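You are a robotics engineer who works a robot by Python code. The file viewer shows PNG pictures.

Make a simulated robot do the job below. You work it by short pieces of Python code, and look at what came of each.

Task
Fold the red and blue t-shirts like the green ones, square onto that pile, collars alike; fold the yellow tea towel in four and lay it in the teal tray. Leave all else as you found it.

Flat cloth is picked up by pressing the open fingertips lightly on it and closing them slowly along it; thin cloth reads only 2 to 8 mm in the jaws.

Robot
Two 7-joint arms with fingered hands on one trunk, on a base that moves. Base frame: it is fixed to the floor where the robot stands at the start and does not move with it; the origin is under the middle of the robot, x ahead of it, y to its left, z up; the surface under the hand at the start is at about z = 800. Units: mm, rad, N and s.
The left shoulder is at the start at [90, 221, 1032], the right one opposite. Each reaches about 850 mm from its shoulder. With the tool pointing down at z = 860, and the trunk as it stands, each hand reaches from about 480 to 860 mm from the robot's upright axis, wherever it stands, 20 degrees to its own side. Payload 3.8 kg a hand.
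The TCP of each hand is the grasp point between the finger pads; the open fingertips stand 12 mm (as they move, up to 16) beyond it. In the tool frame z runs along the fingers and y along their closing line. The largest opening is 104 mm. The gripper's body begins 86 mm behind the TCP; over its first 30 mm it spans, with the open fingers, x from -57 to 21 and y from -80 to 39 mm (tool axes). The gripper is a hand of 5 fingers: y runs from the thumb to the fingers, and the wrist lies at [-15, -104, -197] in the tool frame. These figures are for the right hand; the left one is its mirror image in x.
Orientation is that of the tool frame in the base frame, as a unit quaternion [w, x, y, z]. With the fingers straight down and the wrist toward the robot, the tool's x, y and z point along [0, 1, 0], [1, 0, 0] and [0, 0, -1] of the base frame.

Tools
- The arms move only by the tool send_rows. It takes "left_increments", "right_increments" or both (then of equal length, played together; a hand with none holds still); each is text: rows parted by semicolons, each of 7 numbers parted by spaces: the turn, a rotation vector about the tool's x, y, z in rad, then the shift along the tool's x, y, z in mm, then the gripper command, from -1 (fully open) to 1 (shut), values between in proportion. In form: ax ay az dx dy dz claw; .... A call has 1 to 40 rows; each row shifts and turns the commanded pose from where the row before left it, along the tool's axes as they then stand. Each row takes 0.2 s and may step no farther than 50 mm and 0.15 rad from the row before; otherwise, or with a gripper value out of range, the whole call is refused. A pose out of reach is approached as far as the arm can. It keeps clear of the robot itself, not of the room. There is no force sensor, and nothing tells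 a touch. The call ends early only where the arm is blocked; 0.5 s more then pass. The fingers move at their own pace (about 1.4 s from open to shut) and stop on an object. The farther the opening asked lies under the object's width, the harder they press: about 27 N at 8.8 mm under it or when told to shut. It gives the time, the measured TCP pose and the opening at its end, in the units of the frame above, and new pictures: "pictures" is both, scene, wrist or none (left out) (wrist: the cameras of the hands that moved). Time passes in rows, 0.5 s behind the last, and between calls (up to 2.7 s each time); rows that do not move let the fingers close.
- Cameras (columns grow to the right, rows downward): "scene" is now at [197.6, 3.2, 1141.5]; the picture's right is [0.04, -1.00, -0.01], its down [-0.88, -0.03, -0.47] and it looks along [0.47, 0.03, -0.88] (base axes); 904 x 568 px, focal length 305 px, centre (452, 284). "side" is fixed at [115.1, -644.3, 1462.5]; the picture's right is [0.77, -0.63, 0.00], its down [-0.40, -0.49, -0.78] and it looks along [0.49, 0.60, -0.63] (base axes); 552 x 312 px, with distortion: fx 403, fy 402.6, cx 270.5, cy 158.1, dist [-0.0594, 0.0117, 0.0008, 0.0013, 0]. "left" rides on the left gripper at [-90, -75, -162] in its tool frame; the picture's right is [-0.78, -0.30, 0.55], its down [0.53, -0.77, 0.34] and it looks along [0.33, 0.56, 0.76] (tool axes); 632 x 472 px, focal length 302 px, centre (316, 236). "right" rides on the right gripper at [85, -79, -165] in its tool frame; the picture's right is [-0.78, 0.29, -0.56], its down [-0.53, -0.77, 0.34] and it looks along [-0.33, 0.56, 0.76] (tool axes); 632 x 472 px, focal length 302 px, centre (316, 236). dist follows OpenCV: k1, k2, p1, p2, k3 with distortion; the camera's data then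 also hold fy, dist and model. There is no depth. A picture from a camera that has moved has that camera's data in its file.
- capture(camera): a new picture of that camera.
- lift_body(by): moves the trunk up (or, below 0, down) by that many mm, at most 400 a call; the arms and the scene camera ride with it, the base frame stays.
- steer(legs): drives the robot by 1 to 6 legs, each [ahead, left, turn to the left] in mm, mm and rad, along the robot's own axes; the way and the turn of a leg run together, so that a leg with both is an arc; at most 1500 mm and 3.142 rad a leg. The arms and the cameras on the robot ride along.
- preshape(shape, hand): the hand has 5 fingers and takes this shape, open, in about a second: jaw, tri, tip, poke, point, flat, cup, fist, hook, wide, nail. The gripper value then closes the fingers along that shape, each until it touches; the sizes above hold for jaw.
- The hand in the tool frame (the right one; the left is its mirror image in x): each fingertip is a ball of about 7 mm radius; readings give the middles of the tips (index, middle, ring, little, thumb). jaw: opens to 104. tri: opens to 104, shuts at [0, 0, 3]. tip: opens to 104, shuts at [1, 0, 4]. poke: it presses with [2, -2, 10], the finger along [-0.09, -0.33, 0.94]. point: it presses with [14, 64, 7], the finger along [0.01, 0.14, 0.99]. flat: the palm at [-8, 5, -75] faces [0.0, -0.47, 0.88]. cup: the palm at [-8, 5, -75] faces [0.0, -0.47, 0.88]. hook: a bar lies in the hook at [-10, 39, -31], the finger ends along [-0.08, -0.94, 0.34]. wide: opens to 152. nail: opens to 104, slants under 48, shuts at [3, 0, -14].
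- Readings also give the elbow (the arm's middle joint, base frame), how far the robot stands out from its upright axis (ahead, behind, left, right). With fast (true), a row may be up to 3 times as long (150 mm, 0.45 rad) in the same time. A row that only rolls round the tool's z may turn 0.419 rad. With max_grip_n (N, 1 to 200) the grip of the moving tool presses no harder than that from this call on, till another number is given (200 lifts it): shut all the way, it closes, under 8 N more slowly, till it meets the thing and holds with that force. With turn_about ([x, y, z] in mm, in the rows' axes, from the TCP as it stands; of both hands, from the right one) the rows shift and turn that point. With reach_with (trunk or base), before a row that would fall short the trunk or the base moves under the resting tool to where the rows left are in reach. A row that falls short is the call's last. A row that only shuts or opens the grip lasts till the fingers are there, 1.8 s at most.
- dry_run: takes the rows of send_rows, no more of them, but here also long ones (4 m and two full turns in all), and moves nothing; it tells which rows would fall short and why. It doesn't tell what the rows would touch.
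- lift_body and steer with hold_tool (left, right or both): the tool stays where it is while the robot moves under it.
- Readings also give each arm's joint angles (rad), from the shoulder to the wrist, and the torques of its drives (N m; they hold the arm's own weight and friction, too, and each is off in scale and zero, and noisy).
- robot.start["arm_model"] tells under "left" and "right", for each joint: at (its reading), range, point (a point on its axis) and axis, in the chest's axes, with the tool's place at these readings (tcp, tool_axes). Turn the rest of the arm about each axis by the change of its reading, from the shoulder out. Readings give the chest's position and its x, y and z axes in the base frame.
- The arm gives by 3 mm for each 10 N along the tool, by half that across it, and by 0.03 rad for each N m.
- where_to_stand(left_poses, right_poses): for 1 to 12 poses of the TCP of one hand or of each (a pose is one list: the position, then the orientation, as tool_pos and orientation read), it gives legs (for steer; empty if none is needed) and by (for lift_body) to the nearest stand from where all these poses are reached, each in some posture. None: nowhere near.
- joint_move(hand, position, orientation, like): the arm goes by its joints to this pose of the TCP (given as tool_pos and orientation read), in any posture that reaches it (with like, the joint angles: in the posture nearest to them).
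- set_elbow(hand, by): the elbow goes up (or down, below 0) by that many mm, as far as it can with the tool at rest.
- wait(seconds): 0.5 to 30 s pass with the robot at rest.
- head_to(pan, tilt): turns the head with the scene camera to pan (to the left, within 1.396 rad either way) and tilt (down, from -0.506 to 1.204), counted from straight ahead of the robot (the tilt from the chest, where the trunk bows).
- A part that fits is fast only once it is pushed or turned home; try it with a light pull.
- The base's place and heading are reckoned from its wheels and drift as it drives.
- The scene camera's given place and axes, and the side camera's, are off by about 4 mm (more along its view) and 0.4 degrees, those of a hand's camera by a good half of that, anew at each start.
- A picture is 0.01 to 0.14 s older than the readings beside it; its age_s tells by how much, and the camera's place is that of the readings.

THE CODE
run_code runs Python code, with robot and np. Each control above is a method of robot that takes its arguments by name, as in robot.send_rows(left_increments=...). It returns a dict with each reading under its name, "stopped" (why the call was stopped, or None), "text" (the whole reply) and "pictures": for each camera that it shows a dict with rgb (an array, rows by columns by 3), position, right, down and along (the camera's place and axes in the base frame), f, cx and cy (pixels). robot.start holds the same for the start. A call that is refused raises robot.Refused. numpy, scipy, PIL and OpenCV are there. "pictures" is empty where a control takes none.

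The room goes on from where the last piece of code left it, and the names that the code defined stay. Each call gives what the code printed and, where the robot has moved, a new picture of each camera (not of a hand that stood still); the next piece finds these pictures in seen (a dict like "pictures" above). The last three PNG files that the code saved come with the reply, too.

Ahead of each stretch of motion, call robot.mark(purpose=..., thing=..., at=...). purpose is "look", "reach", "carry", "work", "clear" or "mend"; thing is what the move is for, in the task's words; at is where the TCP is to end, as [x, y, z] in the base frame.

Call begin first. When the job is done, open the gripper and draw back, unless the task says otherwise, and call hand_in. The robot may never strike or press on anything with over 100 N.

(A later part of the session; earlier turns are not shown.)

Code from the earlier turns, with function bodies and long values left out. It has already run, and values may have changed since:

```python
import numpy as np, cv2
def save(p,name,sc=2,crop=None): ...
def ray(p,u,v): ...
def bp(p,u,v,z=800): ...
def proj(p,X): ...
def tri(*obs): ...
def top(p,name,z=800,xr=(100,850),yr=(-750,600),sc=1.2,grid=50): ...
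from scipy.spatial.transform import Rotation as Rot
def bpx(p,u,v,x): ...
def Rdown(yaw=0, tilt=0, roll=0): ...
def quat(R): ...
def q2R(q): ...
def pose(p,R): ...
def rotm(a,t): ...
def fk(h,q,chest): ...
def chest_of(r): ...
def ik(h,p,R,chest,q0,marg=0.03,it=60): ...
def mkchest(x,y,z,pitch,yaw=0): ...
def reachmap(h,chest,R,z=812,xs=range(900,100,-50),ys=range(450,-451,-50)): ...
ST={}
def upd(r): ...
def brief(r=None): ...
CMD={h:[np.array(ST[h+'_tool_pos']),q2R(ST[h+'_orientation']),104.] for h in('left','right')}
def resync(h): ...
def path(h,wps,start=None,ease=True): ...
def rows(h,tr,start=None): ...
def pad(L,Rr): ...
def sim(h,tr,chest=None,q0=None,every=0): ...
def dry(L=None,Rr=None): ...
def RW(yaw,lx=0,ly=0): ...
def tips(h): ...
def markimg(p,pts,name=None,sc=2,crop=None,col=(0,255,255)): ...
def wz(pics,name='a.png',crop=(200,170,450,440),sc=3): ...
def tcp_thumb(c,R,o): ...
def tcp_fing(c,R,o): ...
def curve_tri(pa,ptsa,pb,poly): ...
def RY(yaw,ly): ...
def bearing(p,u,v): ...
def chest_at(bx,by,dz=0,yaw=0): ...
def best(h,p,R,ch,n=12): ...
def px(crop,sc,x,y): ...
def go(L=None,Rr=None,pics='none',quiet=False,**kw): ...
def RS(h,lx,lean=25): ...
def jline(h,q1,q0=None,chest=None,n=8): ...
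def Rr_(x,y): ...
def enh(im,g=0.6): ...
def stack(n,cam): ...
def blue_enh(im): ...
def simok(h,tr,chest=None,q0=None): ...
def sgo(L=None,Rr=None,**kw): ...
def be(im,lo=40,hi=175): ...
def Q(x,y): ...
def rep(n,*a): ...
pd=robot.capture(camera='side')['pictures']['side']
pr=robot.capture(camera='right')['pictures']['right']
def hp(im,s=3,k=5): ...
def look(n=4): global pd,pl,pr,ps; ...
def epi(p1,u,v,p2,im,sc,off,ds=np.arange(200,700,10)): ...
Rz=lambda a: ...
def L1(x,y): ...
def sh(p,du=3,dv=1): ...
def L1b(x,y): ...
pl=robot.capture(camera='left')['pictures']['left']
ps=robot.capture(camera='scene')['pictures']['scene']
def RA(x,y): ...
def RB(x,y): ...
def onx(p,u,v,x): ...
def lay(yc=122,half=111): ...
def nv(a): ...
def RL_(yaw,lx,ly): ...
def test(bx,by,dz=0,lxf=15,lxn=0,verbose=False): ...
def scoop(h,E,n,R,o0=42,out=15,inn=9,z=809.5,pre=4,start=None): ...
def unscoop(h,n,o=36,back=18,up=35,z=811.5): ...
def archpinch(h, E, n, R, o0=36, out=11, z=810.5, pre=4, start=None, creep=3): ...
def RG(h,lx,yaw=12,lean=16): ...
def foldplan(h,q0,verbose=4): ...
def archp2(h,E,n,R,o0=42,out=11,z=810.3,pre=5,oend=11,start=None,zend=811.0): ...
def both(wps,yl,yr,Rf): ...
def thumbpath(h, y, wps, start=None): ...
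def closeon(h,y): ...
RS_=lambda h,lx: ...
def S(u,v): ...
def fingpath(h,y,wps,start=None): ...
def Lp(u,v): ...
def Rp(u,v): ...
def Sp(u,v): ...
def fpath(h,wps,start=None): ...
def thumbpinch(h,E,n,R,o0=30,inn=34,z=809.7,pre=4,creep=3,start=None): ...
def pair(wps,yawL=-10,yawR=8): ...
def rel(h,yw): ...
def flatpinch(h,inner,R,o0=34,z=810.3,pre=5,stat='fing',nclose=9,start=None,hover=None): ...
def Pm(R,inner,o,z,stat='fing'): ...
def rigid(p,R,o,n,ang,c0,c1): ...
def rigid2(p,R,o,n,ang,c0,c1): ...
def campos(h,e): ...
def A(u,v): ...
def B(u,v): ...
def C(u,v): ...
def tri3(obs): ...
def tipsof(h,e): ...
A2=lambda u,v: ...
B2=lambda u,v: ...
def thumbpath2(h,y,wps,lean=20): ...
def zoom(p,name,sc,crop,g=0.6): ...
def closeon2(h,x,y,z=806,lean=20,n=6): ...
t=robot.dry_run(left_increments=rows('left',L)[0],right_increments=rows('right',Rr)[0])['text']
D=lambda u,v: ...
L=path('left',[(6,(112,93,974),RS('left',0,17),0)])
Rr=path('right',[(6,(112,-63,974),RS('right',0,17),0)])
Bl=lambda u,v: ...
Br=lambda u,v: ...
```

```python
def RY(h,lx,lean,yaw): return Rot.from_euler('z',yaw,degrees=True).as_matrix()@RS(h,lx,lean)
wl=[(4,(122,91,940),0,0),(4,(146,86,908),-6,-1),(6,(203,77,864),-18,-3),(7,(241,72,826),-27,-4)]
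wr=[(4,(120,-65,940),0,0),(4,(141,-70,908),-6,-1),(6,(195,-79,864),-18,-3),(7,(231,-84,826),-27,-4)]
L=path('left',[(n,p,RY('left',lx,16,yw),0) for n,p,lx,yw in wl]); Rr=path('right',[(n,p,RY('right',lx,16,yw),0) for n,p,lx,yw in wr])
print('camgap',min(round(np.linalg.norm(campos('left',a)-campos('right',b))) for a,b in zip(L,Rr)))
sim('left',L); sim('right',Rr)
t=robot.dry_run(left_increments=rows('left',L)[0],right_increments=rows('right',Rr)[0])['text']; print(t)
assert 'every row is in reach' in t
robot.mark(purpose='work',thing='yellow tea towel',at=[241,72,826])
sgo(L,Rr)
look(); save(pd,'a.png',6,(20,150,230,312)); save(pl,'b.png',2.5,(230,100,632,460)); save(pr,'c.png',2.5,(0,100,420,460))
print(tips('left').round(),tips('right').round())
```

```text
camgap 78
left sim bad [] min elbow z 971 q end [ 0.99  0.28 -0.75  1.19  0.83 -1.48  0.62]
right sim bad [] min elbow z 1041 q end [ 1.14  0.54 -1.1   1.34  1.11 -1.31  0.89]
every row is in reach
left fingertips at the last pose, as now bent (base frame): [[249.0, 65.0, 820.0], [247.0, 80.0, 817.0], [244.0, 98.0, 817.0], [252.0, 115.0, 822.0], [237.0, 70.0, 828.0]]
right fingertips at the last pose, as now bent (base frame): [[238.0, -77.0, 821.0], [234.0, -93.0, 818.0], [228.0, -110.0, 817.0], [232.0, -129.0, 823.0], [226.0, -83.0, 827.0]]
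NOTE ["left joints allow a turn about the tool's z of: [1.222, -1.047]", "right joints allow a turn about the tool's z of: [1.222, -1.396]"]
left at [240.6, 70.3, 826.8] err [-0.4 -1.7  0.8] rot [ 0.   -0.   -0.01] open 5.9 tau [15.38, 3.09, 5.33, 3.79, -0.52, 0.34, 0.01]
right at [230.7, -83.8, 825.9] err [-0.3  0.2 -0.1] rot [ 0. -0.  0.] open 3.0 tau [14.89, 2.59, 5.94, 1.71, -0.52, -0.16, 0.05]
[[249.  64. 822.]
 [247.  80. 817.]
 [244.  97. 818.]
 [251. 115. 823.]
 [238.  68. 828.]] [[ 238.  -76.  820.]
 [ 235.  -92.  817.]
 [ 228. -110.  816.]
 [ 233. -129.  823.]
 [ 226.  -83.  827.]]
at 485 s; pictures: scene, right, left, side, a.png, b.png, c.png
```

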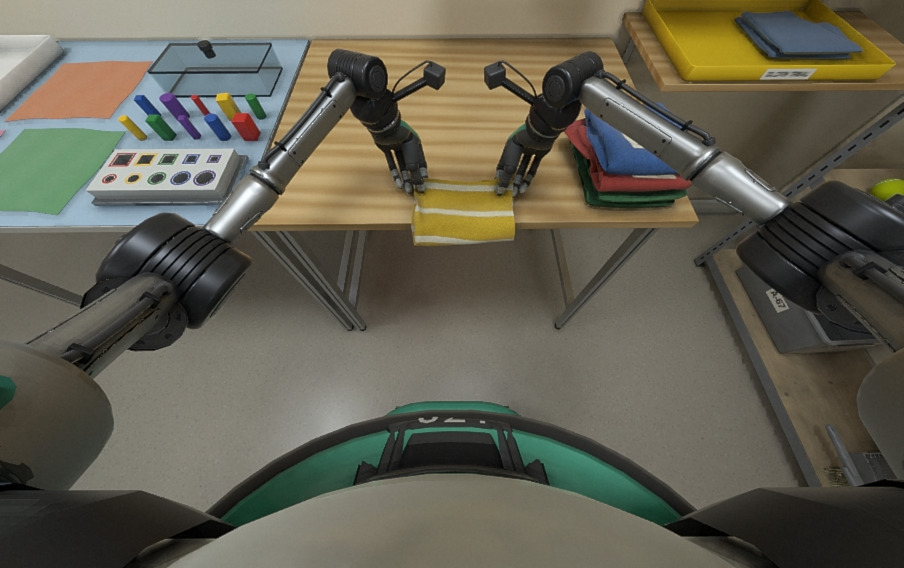

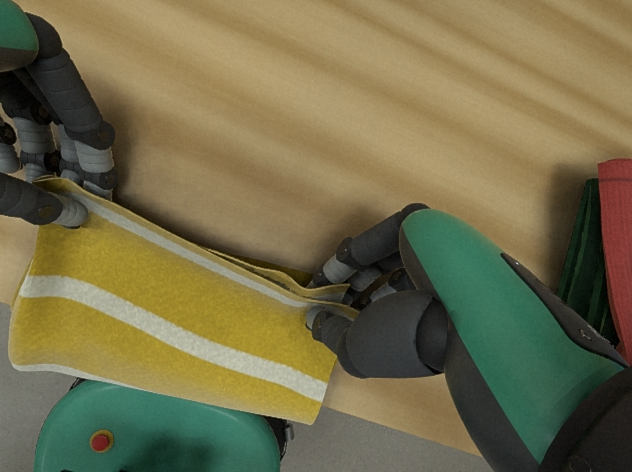

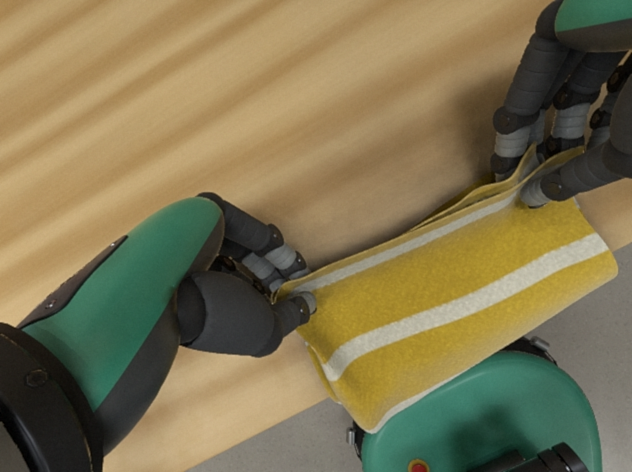

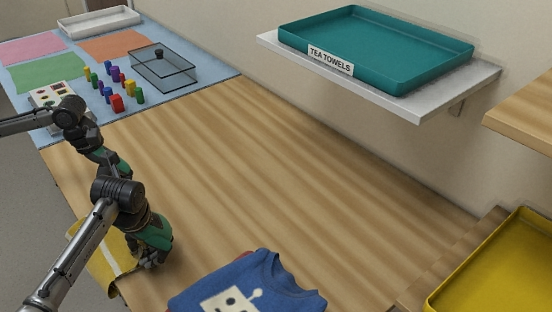

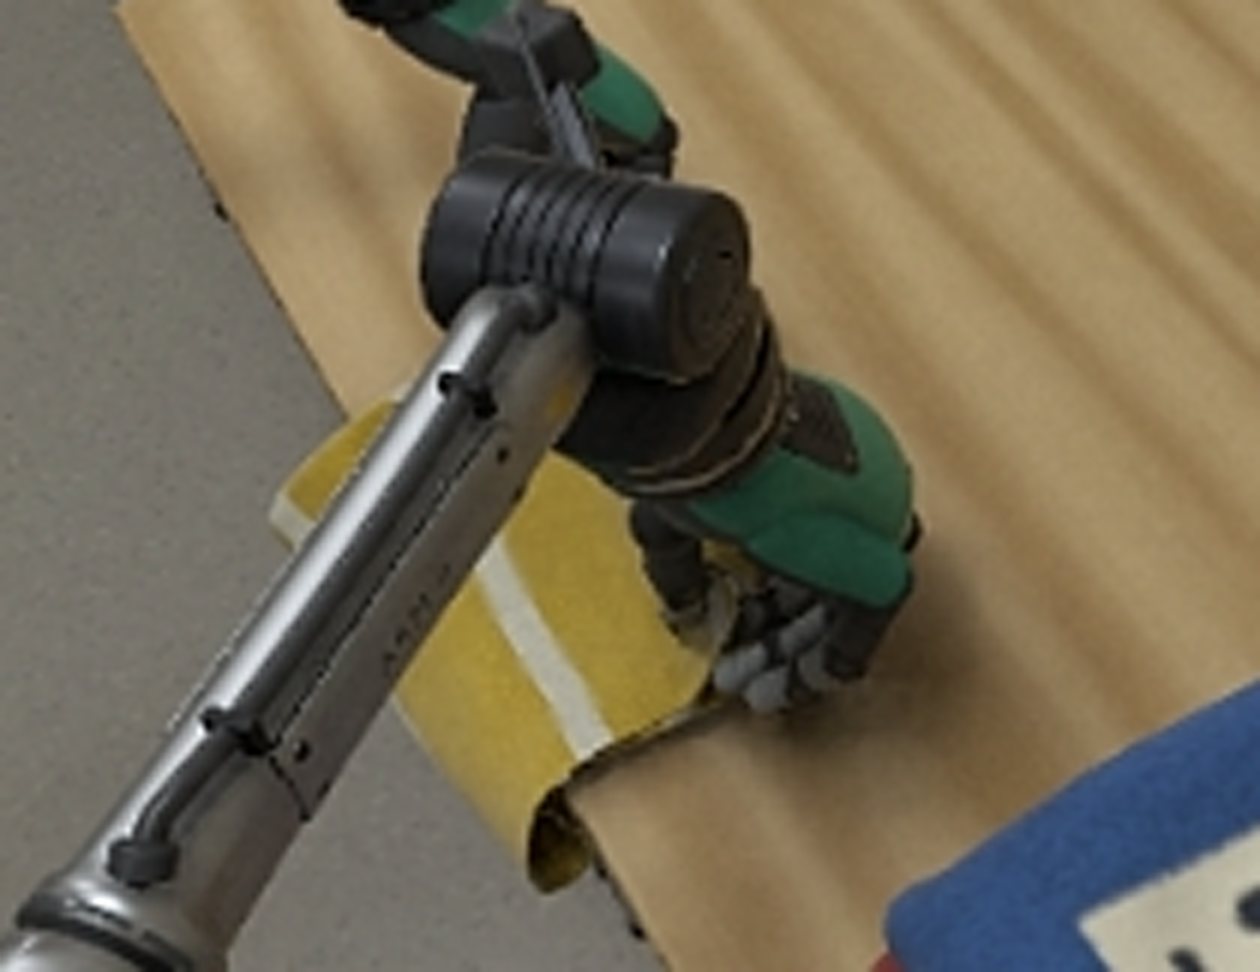

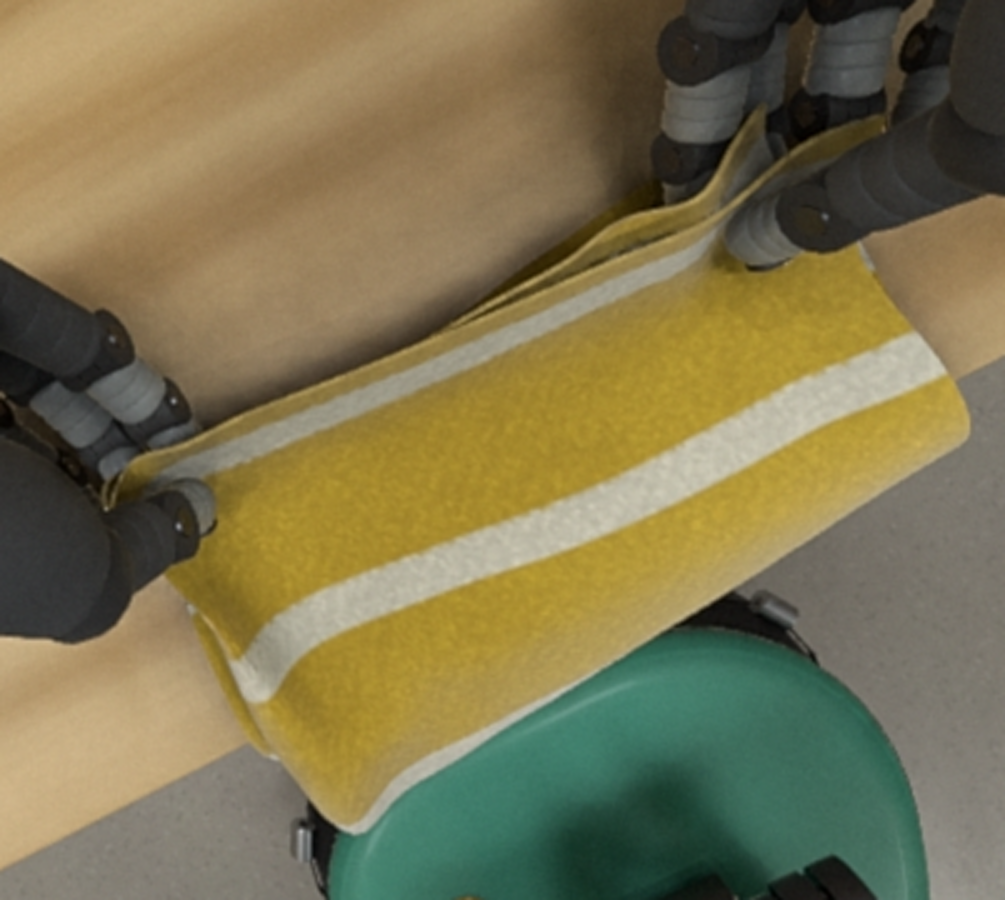

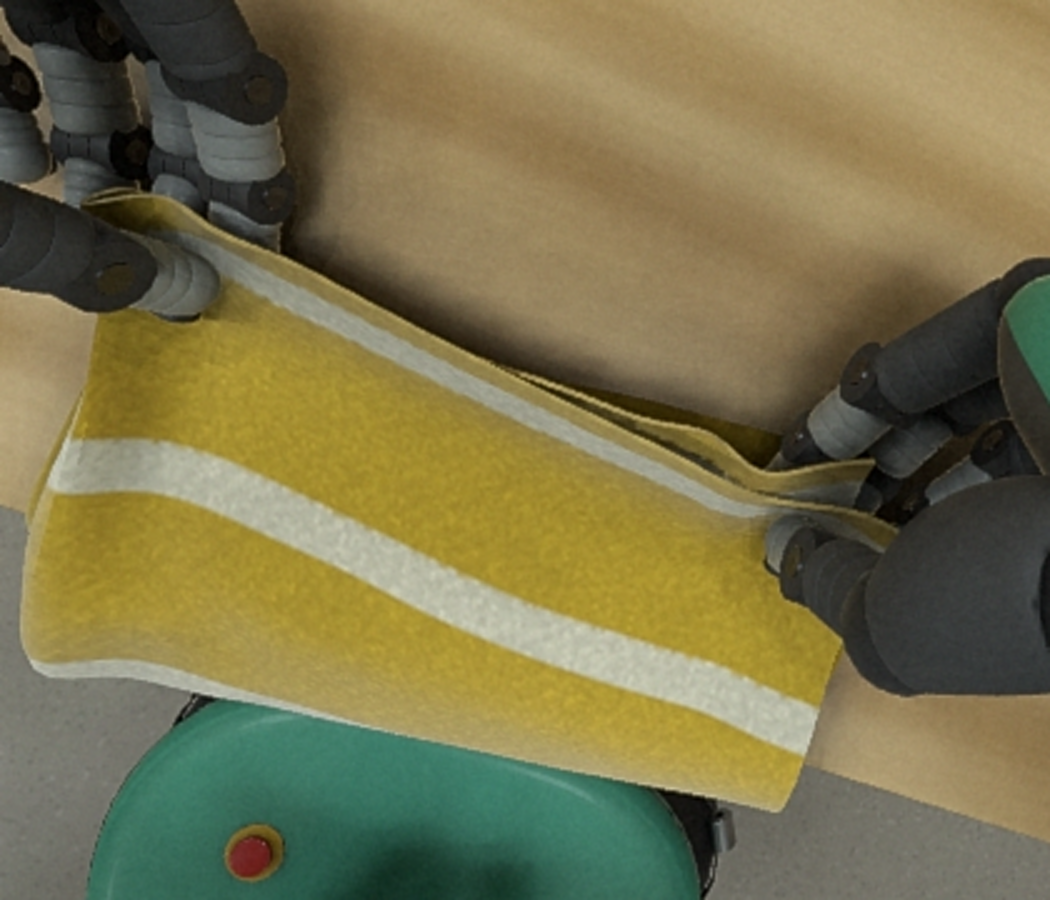

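```python
Bl=lambda u,v:(230+u/2.5,100+v/2.5); Br=lambda u,v:(u/2.5,100+v/2.5)
prs=sh(pr,7,0)
print('bottom far edge R cam',bp(prs,*Br(780,436),803).round(),bp(prs,*Br(560,381),803).round(),' L cam',bp(pl,*Bl(657,180),803).round(),bp(pl,*Bl(500,288),803).round())
print('white spots',bp(pl,*Bl(868,258),807).round(),bp(pl,*Bl(192,608),805).round(),bp(pl,*Bl(272,758),803).round())
print('table edge L',bp(pl,*Bl(0,848),801).round(),bp(pl,*Bl(1000,358),801).round(),'R',bp(prs,*Br(810,765),801).round(),bp(prs,*Br(20,512),801).round())
print('stripe2 top left',tri3([(pl,Bl(243,678)),(prs,Br(60,466))]),'right',tri3([(pl,Bl(932,353)),(prs,Br(812,732))]))
print('fold left',tri3([(pl,Bl(352,830)),(prs,Br(38,672))]))
save(ps,'a.png',8,(385,160,545,260)); top(ps,'b.png',z=806,xr=(100,320),yr=(-170,170),sc=3.5)
```

```text
bottom far edge R cam [248. -76. 803.] [241. -15. 803.]  L cam [254. -82. 803.] [249. -31. 803.]
white spots [ 210. -113.  807.] [211.  88. 805.] [165.  88. 803.]
table edge L [175. 173. 801.] [ 172. -129.  801.] R [ 167. -116.  801.] [166.  93. 801.]
stripe2 top left (array([187. ,  81.1, 814.8]), [3.4, 3.4]) right (array([ 182.3, -108.3,  814.5]), [2.2, 2.2])
fold left (array([128.8,  80.3, 788.5]), [2.8, 2.8])
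at 485 s; pictures: a.png, b.png
```

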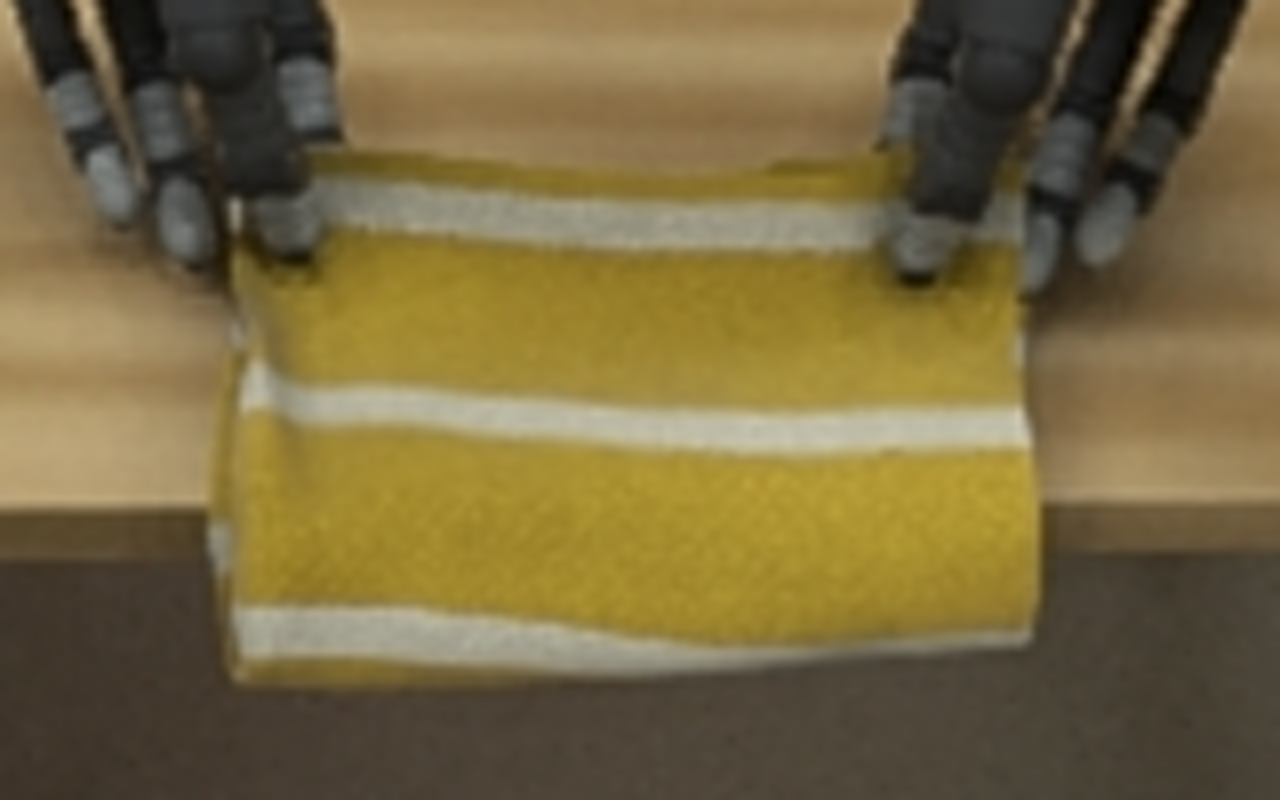

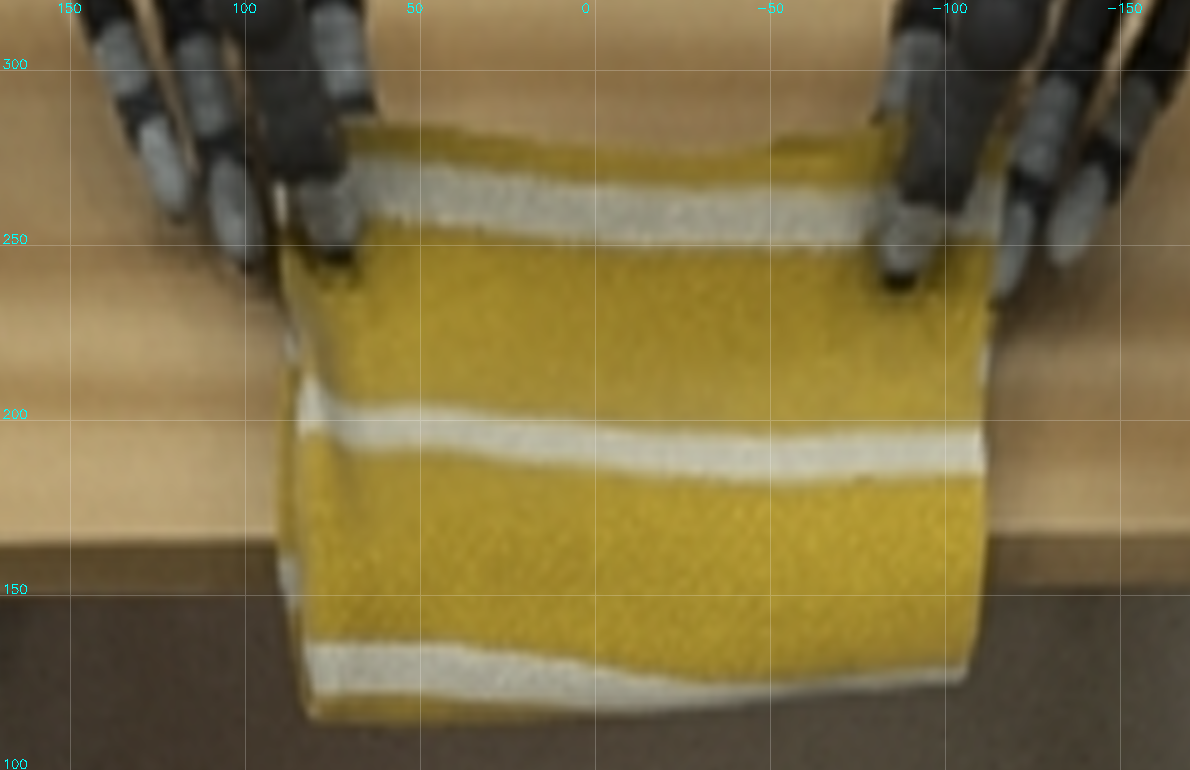

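```python
def rel(h,x0,y):
    w=[(3,(x0+3,y,820),-27,-4,18),(4,(x0+36,y-2,821),-16,-4,24),(3,(x0+60,y-3,825),-5,-3,28),(5,(x0+52,y,868),6,0,50)]
    return fpath(h,[(n,p,RY(h,lx,16,yw),o) for n,p,lx,yw,o in w],start=[CMD[h][0],CMD[h][1],4])
L=rel('left',247,71); Rr=rel('right',237,-85)
for e in Rr: print(e[0].round(),tipsof('right',e)[[0,2,4]].round().tolist())
t=robot.dry_run(left_increments=rows('left',L)[0],right_increments=rows('right',Rr)[0])['text']; print(t)
assert 'every row is in reach' in t
robot.mark(purpose='clear',thing='yellow tea towel',at=L[-1][0].round().tolist())
sgo(L,Rr)
look(); save(pd,'a.png',6,(20,150,230,312)); save(ps,'b.png',8,(385,160,545,260)); save(pl,'c.png',2.5,(230,100,632,472))
```

```text
[229. -84. 828.] [[239.0, -78.0, 821.0], [235.0, -112.0, 815.0], [218.0, -83.0, 831.0]]
[228. -85. 829.] [[240.0, -79.0, 821.0], [236.0, -112.0, 816.0], [214.0, -83.0, 833.0]]
[227. -85. 831.] [[241.0, -79.0, 821.0], [237.0, -113.0, 816.0], [212.0, -83.0, 836.0]]
[231. -86. 831.] [[246.0, -80.0, 822.0], [242.0, -113.0, 816.0], [214.0, -84.0, 835.0]]
[238. -86. 830.] [[254.0, -80.0, 822.0], [251.0, -114.0, 816.0], [221.0, -84.0, 835.0]]
[247. -87. 830.] [[265.0, -81.0, 822.0], [261.0, -114.0, 817.0], [229.0, -85.0, 834.0]]
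[256. -87. 830.] [[274.0, -81.0, 823.0], [271.0, -115.0, 817.0], [236.0, -85.0, 833.0]]
[264. -87. 830.] [[284.0, -82.0, 823.0], [281.0, -115.0, 818.0], [244.0, -85.0, 831.0]]
[273. -88. 830.] [[293.0, -82.0, 825.0], [291.0, -116.0, 819.0], [252.0, -86.0, 831.0]]
[276. -88. 831.] [[297.0, -82.0, 827.0], [296.0, -116.0, 821.0], [255.0, -86.0, 830.0]]
[274. -88. 834.] [[297.0, -82.0, 830.0], [297.0, -116.0, 825.0], [250.0, -86.0, 832.0]]
[271. -88. 840.] [[297.0, -82.0, 837.0], [297.0, -116.0, 831.0], [245.0, -86.0, 837.0]]
[268. -87. 848.] [[295.0, -81.0, 846.0], [296.0, -115.0, 841.0], [240.0, -86.0, 844.0]]
[263. -87. 857.] [[293.0, -80.0, 857.0], [294.0, -114.0, 852.0], [233.0, -86.0, 853.0]]
[257. -86. 868.] [[289.0, -79.0, 870.0], [290.0, -113.0, 864.0], [225.0, -85.0, 863.0]]
every row is in reach
left fingertips at the last pose, as now bent (base frame): [[276.0, 64.0, 869.0], [276.0, 81.0, 864.0], [272.0, 98.0, 862.0], [274.0, 116.0, 869.0], [262.0, 69.0, 868.0]]
right fingertips at the last pose, as now bent (base frame): [[265.0, -78.0, 868.0], [265.0, -95.0, 864.0], [261.0, -112.0, 861.0], [262.0, -130.0, 869.0], [252.0, -86.0, 868.0]]
NOTE ["left joints allow a turn about the tool's z of: [2.094, -2.269]", "right joints allow a turn about the tool's z of: [2.618, -2.443]"]
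left at [266.9, 71.2, 868.7] err [ 0.1 -0.9  0.2] rot [ 0. -0. -0.] open 48.5 tau [14.13, 1.22, 5.9, 3.78, -0.29, 0.9, 0.05]
right at [256.2, -85.8, 868.9] err [-0.6  0.3  0.4] rot [-0.  0.  0.] open 48.8 tau [13.12, 2.49, 6.89, 2.41, -0.4, 0.41, 0.12]
at 489 s; pictures: scene, right, left, side, a.png, b.png, c.png
```

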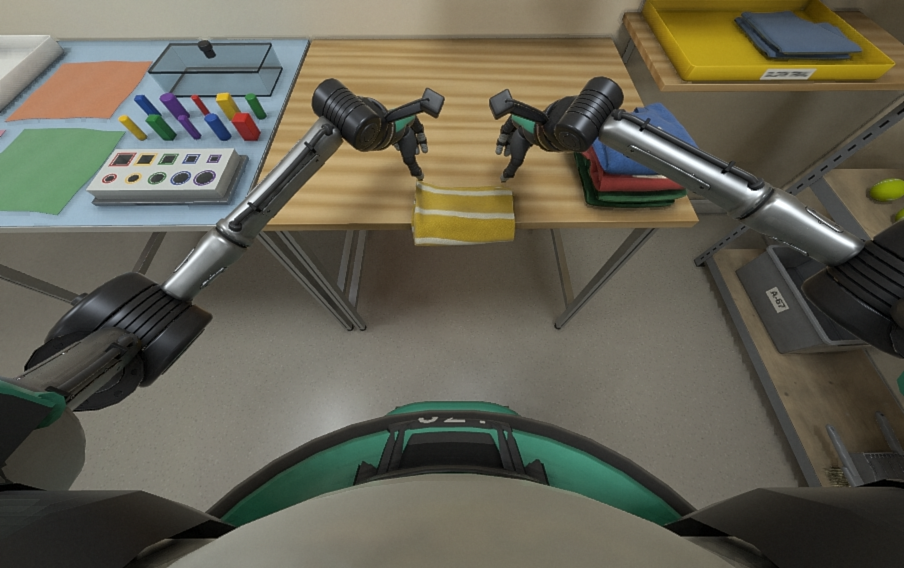

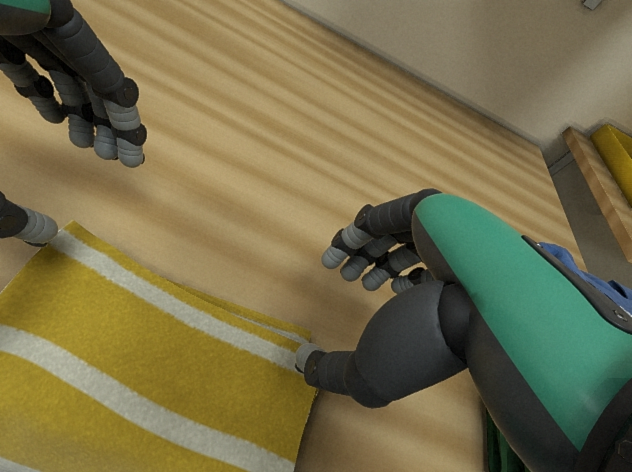

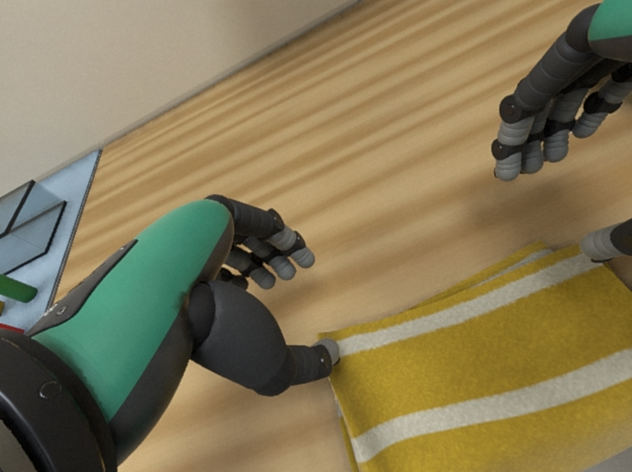

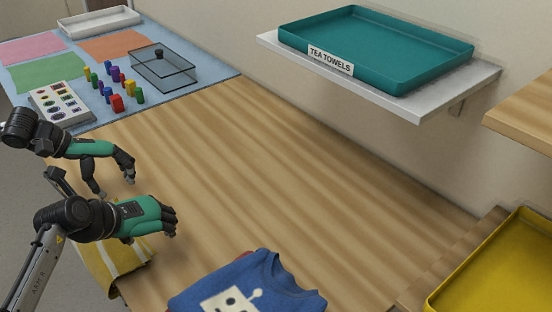

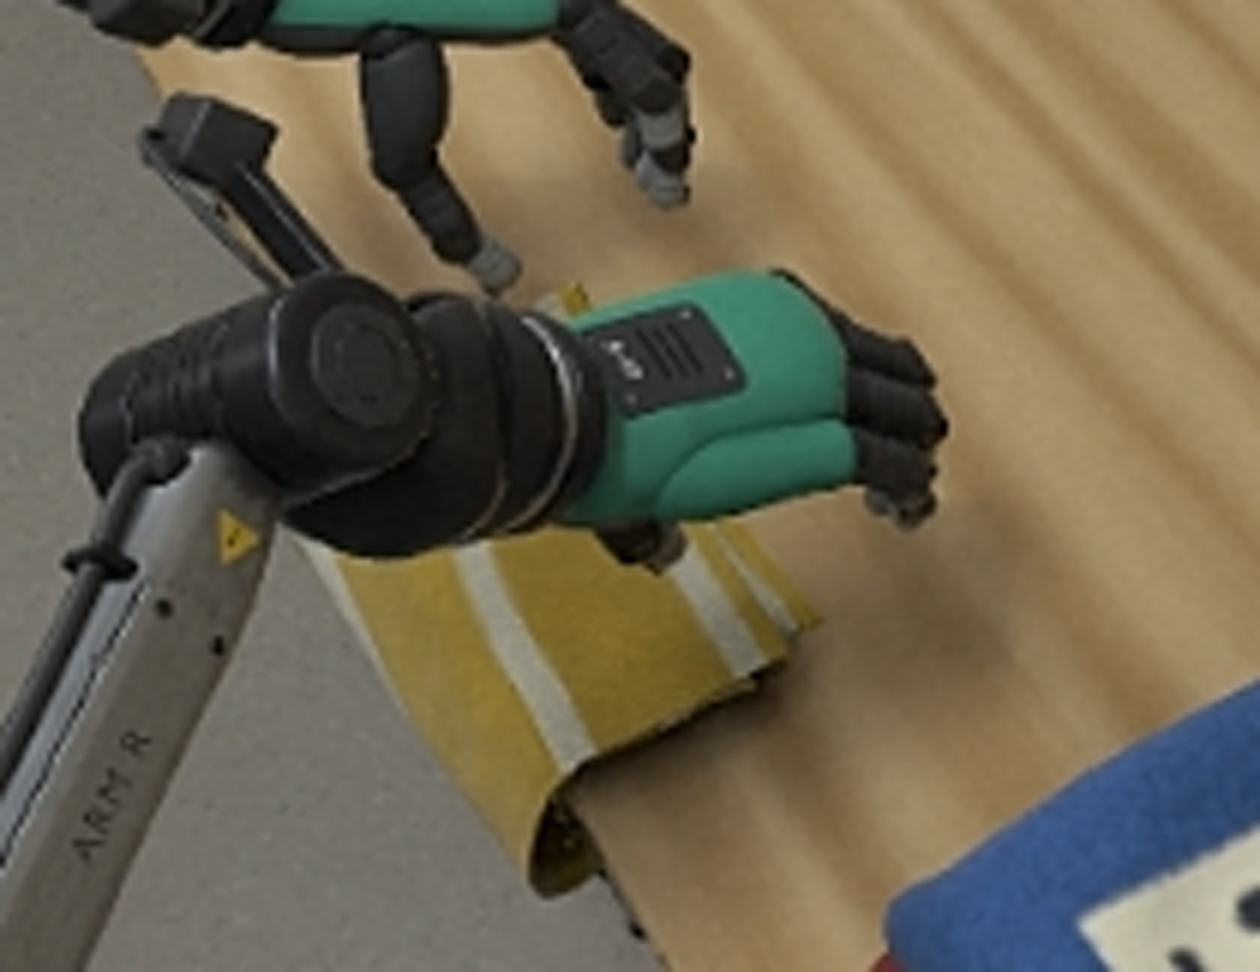

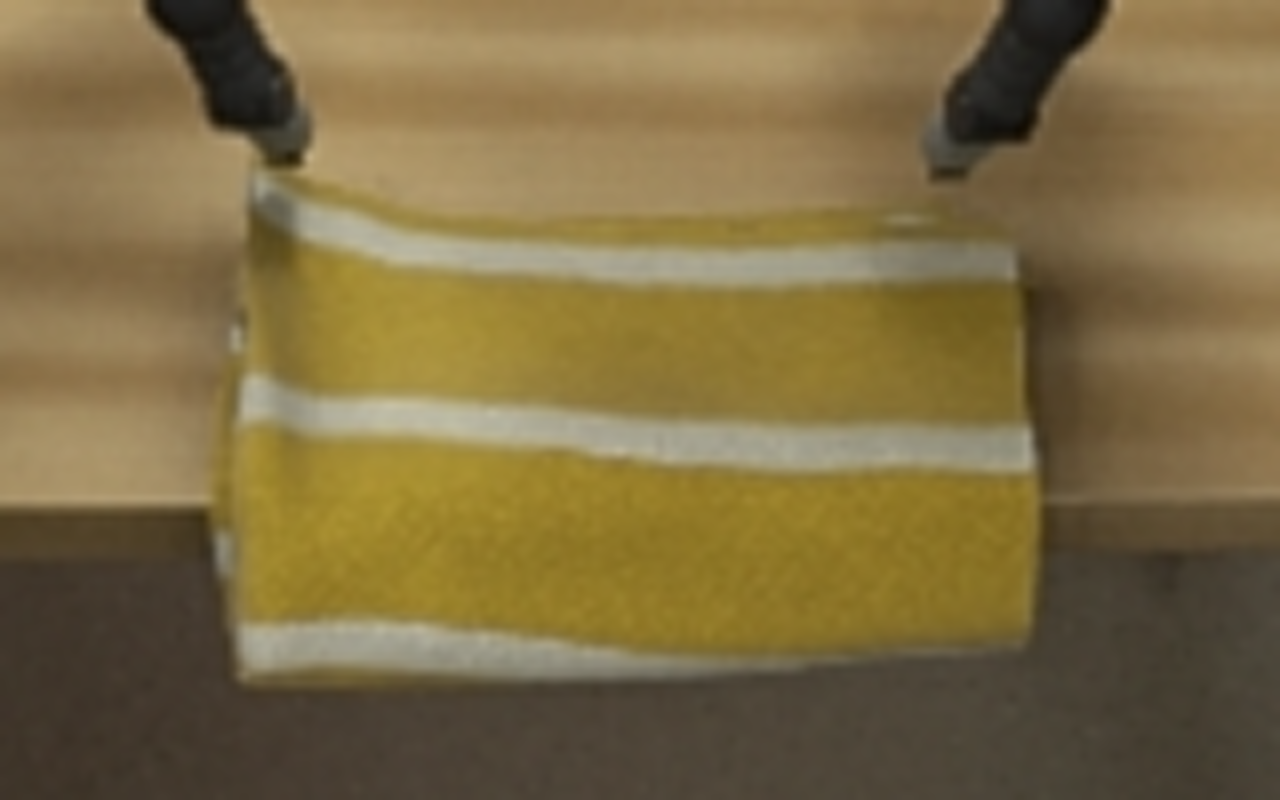

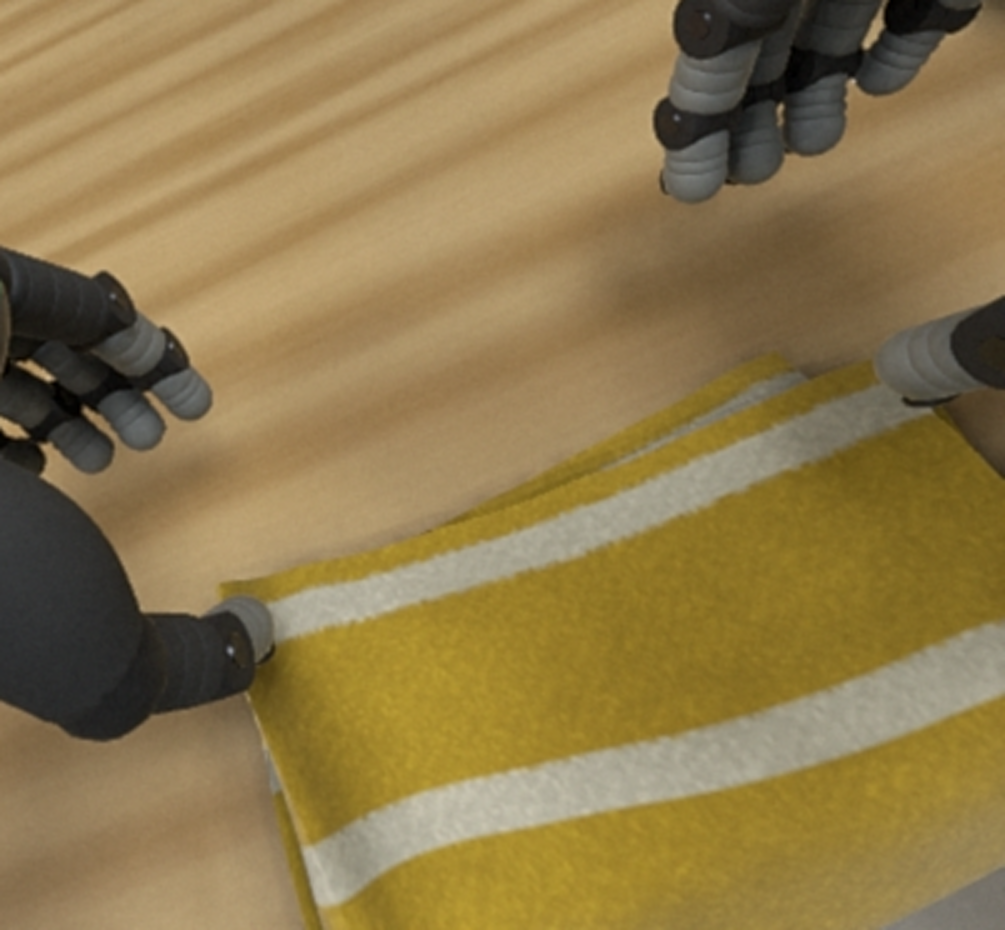

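```python
print('loop right bottom',tri((pd,20+548/6,150+895/6),(ps,385+1027/8,160+648/8)))
for u,v in [(548,897),(528,860),(560,790),(600,865)]: 
    o=np.array(pd['position']); d=ray(pd,20+u/6,150+v/6); print((o+d*(-106-o[1])/d[1]).round())
yl,yr=66,-85
L=path('left',[(6,(178,84,872),RS('left',20,14),60),(7,(100,98,846),RS('left',47,7),70),(9,(84,yl,785),RS('left',76,20),72)])
Rr=path('right',[(6,(172,-85,872),RS('right',20,18),60),(7,(100,-85,846),RS('right',47,20),70),(9,(84,yr,785),RS('right',76,20),72)])
print('camgap',[round(np.linalg.norm(campos('left',a)-campos('right',b))) for a,b in zip(L,Rr)])
sim('left',L,every=2); sim('right',Rr,every=3)
for e in Rr[::2]: print(tipsof('right',e)[[0,2,4]].round().tolist())
t=robot.dry_run(left_increments=rows('left',L)[0],right_increments=rows('right',Rr)[0])['text']; print(t)
```

```text
loop right bottom (array([ 148.3, -116.4,  766.1]), [array([ 0.6, -1.5]), array([0.7, 1.2])])
[ 147. -106.  748.]
[ 146. -106.  771.]
[ 163. -106.  794.]
[ 165. -106.  749.]
camgap [83, 85, 86, 88, 90, 92, 92, 92, 92, 93, 93, 92, 91, 95, 98, 101, 102, 103, 103, 102, 101, 98]
0 [251.  74. 870.] [ 0.72  0.5  -0.74  1.78  0.38 -1.14  0.89] elb [-119.  353.  960.] wr [ 120.  142. 1039.]
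2 [220.  78. 872.] [ 0.61  0.57 -0.74  1.95  0.26 -1.12  0.97] elb [-147.  373.  952.] wr [  76.  143. 1030.]
4 [191.  82. 872.] [ 0.5   0.63 -0.74  2.09  0.12 -1.09  1.04] elb [-175.  388.  947.] wr [  35.  145. 1019.]
6 [165.  86. 871.] [ 0.37  0.68 -0.75  2.2  -0.09 -1.05  1.12] elb [-206.  400.  942.] wr [  -7.  145. 1001.]
8 [137.  91. 865.] [ 0.21  0.72 -0.77  2.27 -0.41 -0.98  1.24] elb [-245.  408.  937.] wr [-52. 143. 973.]
10 [113.  96. 856.] [ 0.06  0.72 -0.79  2.27 -0.76 -0.92  1.39] elb [-281.  409.  934.] wr [-89. 141. 939.]
12 [100.  98. 846.] [-0.04  0.7  -0.81  2.22 -1.11 -0.88  1.57] elb [-305.  403.  931.] wr [-113.  137.  902.]
14 [ 94.  96. 836.] [-0.07  0.72 -0.83  2.13 -1.4  -0.83  1.84] elb [-312.  406.  934.] wr [-122.  146.  866.]
16 [ 89.  91. 823.] [-0.05  0.71 -0.89  2.01 -1.67 -0.86  2.1 ] elb [-308.  405.  932.] wr [-126.  151.  828.]
18 [ 86.  83. 809.] [ 0.01  0.69 -0.96  1.86 -1.89 -0.95  2.32] elb [-297.  398.  926.] wr [-126.  152.  789.]
20 [ 84.  72. 793.] [ 0.08  0.63 -1.04  1.68 -2.06 -1.07  2.5 ] elb [-282.  382.  916.] wr [-121.  150.  748.]
left sim bad [] min elbow z 910 q end [ 0.12  0.59 -1.07  1.58 -2.14 -1.13  2.57]
0 [241. -86. 870.] [ 0.98  0.8  -1.1   1.85  0.55 -0.97  1.16] elb [-108. -401. 1033.] wr [ 111. -156. 1038.]
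3 [198. -85. 872.] [ 0.84  0.91 -1.09  2.07  0.3  -0.94  1.34] elb [-144. -426. 1028.] wr [  48. -158. 1022.]
6 [160. -85. 871.] [ 0.67  1.   -1.08  2.22 -0.05 -0.9   1.52] elb [-180. -442. 1022.] wr [ -10. -161.  996.]
9 [123. -85. 861.] [ 0.43  1.04 -1.08  2.28 -0.59 -0.86  1.78] elb [-220. -449. 1010.] wr [ -68. -164.  948.]
12 [100. -85. 846.] [ 0.27  1.01 -1.1   2.21 -1.13 -0.87  2.06] elb [-246. -445.  995.] wr [-103. -167.  893.]
15 [ 92. -85. 830.] [ 0.22  0.95 -1.15  2.06 -1.49 -0.95  2.27] elb [-254. -433.  978.] wr [-116. -167.  841.]
18 [ 86. -85. 809.] [ 0.23  0.86 -1.21  1.86 -1.77 -1.09  2.44] elb [-253. -414.  959.] wr [-121. -167.  786.]
21 [ 84. -85. 785.] [ 0.25  0.74 -1.26  1.6  -1.98 -1.26  2.58] elb [-245. -386.  936.] wr [-116. -167.  727.]
right sim bad [] min elbow z 936 q end [ 0.25  0.74 -1.26  1.6  -1.98 -1.26  2.58]
[[274.0, -79.0, 873.0], [276.0, -113.0, 867.0], [209.0, -85.0, 863.0]]
[[245.0, -78.0, 877.0], [248.0, -112.0, 872.0], [178.0, -85.0, 861.0]]
[[219.0, -78.0, 881.0], [222.0, -112.0, 875.0], [150.0, -84.0, 858.0]]
[[195.0, -78.0, 885.0], [199.0, -112.0, 879.0], [126.0, -84.0, 853.0]]
[[169.0, -78.0, 884.0], [173.0, -111.0, 879.0], [102.0, -84.0, 842.0]]
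[[145.0, -78.0, 880.0], [151.0, -111.0, 875.0], [82.0, -84.0, 828.0]]
[[130.0, -78.0, 876.0], [136.0, -111.0, 871.0], [73.0, -84.0, 813.0]]
[[121.0, -78.0, 868.0], [128.0, -111.0, 865.0], [71.0, -84.0, 800.0]]
[[112.0, -78.0, 859.0], [120.0, -111.0, 856.0], [70.0, -84.0, 785.0]]
[[105.0, -78.0, 847.0], [112.0, -111.0, 845.0], [71.0, -84.0, 768.0]]
[[99.0, -78.0, 834.0], [106.0, -111.0, 832.0], [74.0, -84.0, 751.0]]
every row is in reach
left fingertips at the last pose, as now bent (base frame): [[93.0, 58.0, 816.0], [99.0, 75.0, 815.0], [101.0, 91.0, 814.0], [95.0, 109.0, 818.0], [78.0, 64.0, 753.0]]
right fingertips at the last pose, as now bent (base frame): [[93.0, -78.0, 816.0], [98.0, -94.0, 815.0], [100.0, -111.0, 814.0], [95.0, -129.0, 817.0], [78.0, -84.0, 753.0]]
at 489 s; pictures: scene, side
```

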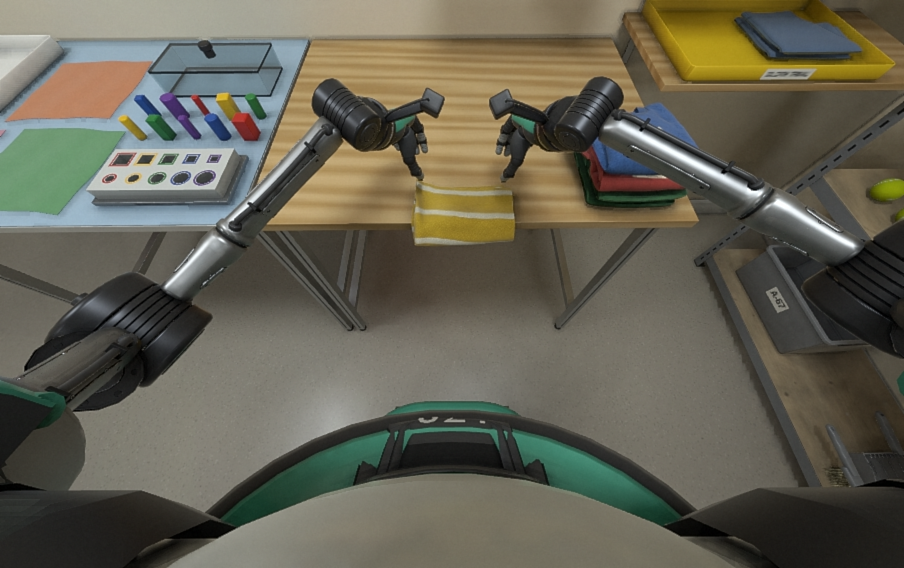

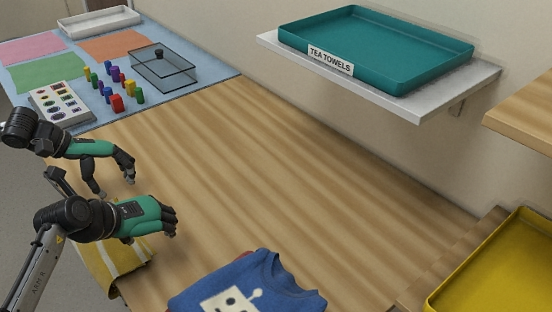

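```python
L=path('left',[(6,(184,84,870),RS('left',20,14),60),(7,(110,96,846),RS('left',47,7),70),(8,(98,yl,783),RS('left',76,20),72)])
Rr=path('right',[(6,(178,-85,870),RS('right',20,18),60),(7,(110,-85,846),RS('right',47,20),70),(8,(98,yr,783),RS('right',76,20),72)])
t=robot.dry_run(left_increments=rows('left',L)[0],right_increments=rows('right',Rr)[0])['text']; print(t)
assert 'every row is in reach' in t
robot.mark(purpose='reach',thing='yellow tea towel',at=[98,yl,783])
sgo(L,Rr)
print(ST['left_joint angles'],ST['right_joint angles'])
look(); zoom(pl,'a.png',3,(272,150,632,400),0.8); zoom(pr,'b.png',3,(20,130,400,400),0.8); save(pd,'c.png',6,(20,150,230,312))
```

```text
every row is in reach
left fingertips at the last pose, as now bent (base frame): [[107.0, 58.0, 814.0], [113.0, 75.0, 813.0], [114.0, 91.0, 812.0], [109.0, 110.0, 816.0], [92.0, 64.0, 751.0]]
right fingertips at the last pose, as now bent (base frame): [[107.0, -78.0, 814.0], [113.0, -94.0, 812.0], [115.0, -111.0, 812.0], [109.0, -129.0, 815.0], [93.0, -83.0, 750.0]]
NOTE ["left joints allow a turn about the tool's z of: [2.793, -1.222]", "right joints allow a turn about the tool's z of: [1.047, -2.793]"]
left at [98.0, 65.1, 783.5] err [ 0.  -0.9  0.5] rot [ 0. -0.  0.] open 71.4 tau [5.03, 2.87, 2.74, 4.25, -0.65, -0.69, 0.05]
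right at [97.6, -84.4, 782.6] err [-0.4  0.6 -0.4] rot [ 0.  0. -0.] open 70.7 tau [5.09, 3.97, 3.44, 3.99, -0.49, -0.73, 0.12]
[0.162, 0.576, -1.091, 1.543, -2.11, -1.131, 2.576] [0.269, 0.71, -1.243, 1.564, -1.984, -1.243, 2.601]
at 494 s; pictures: scene, right, left, side, a.png, b.png, c.png
```

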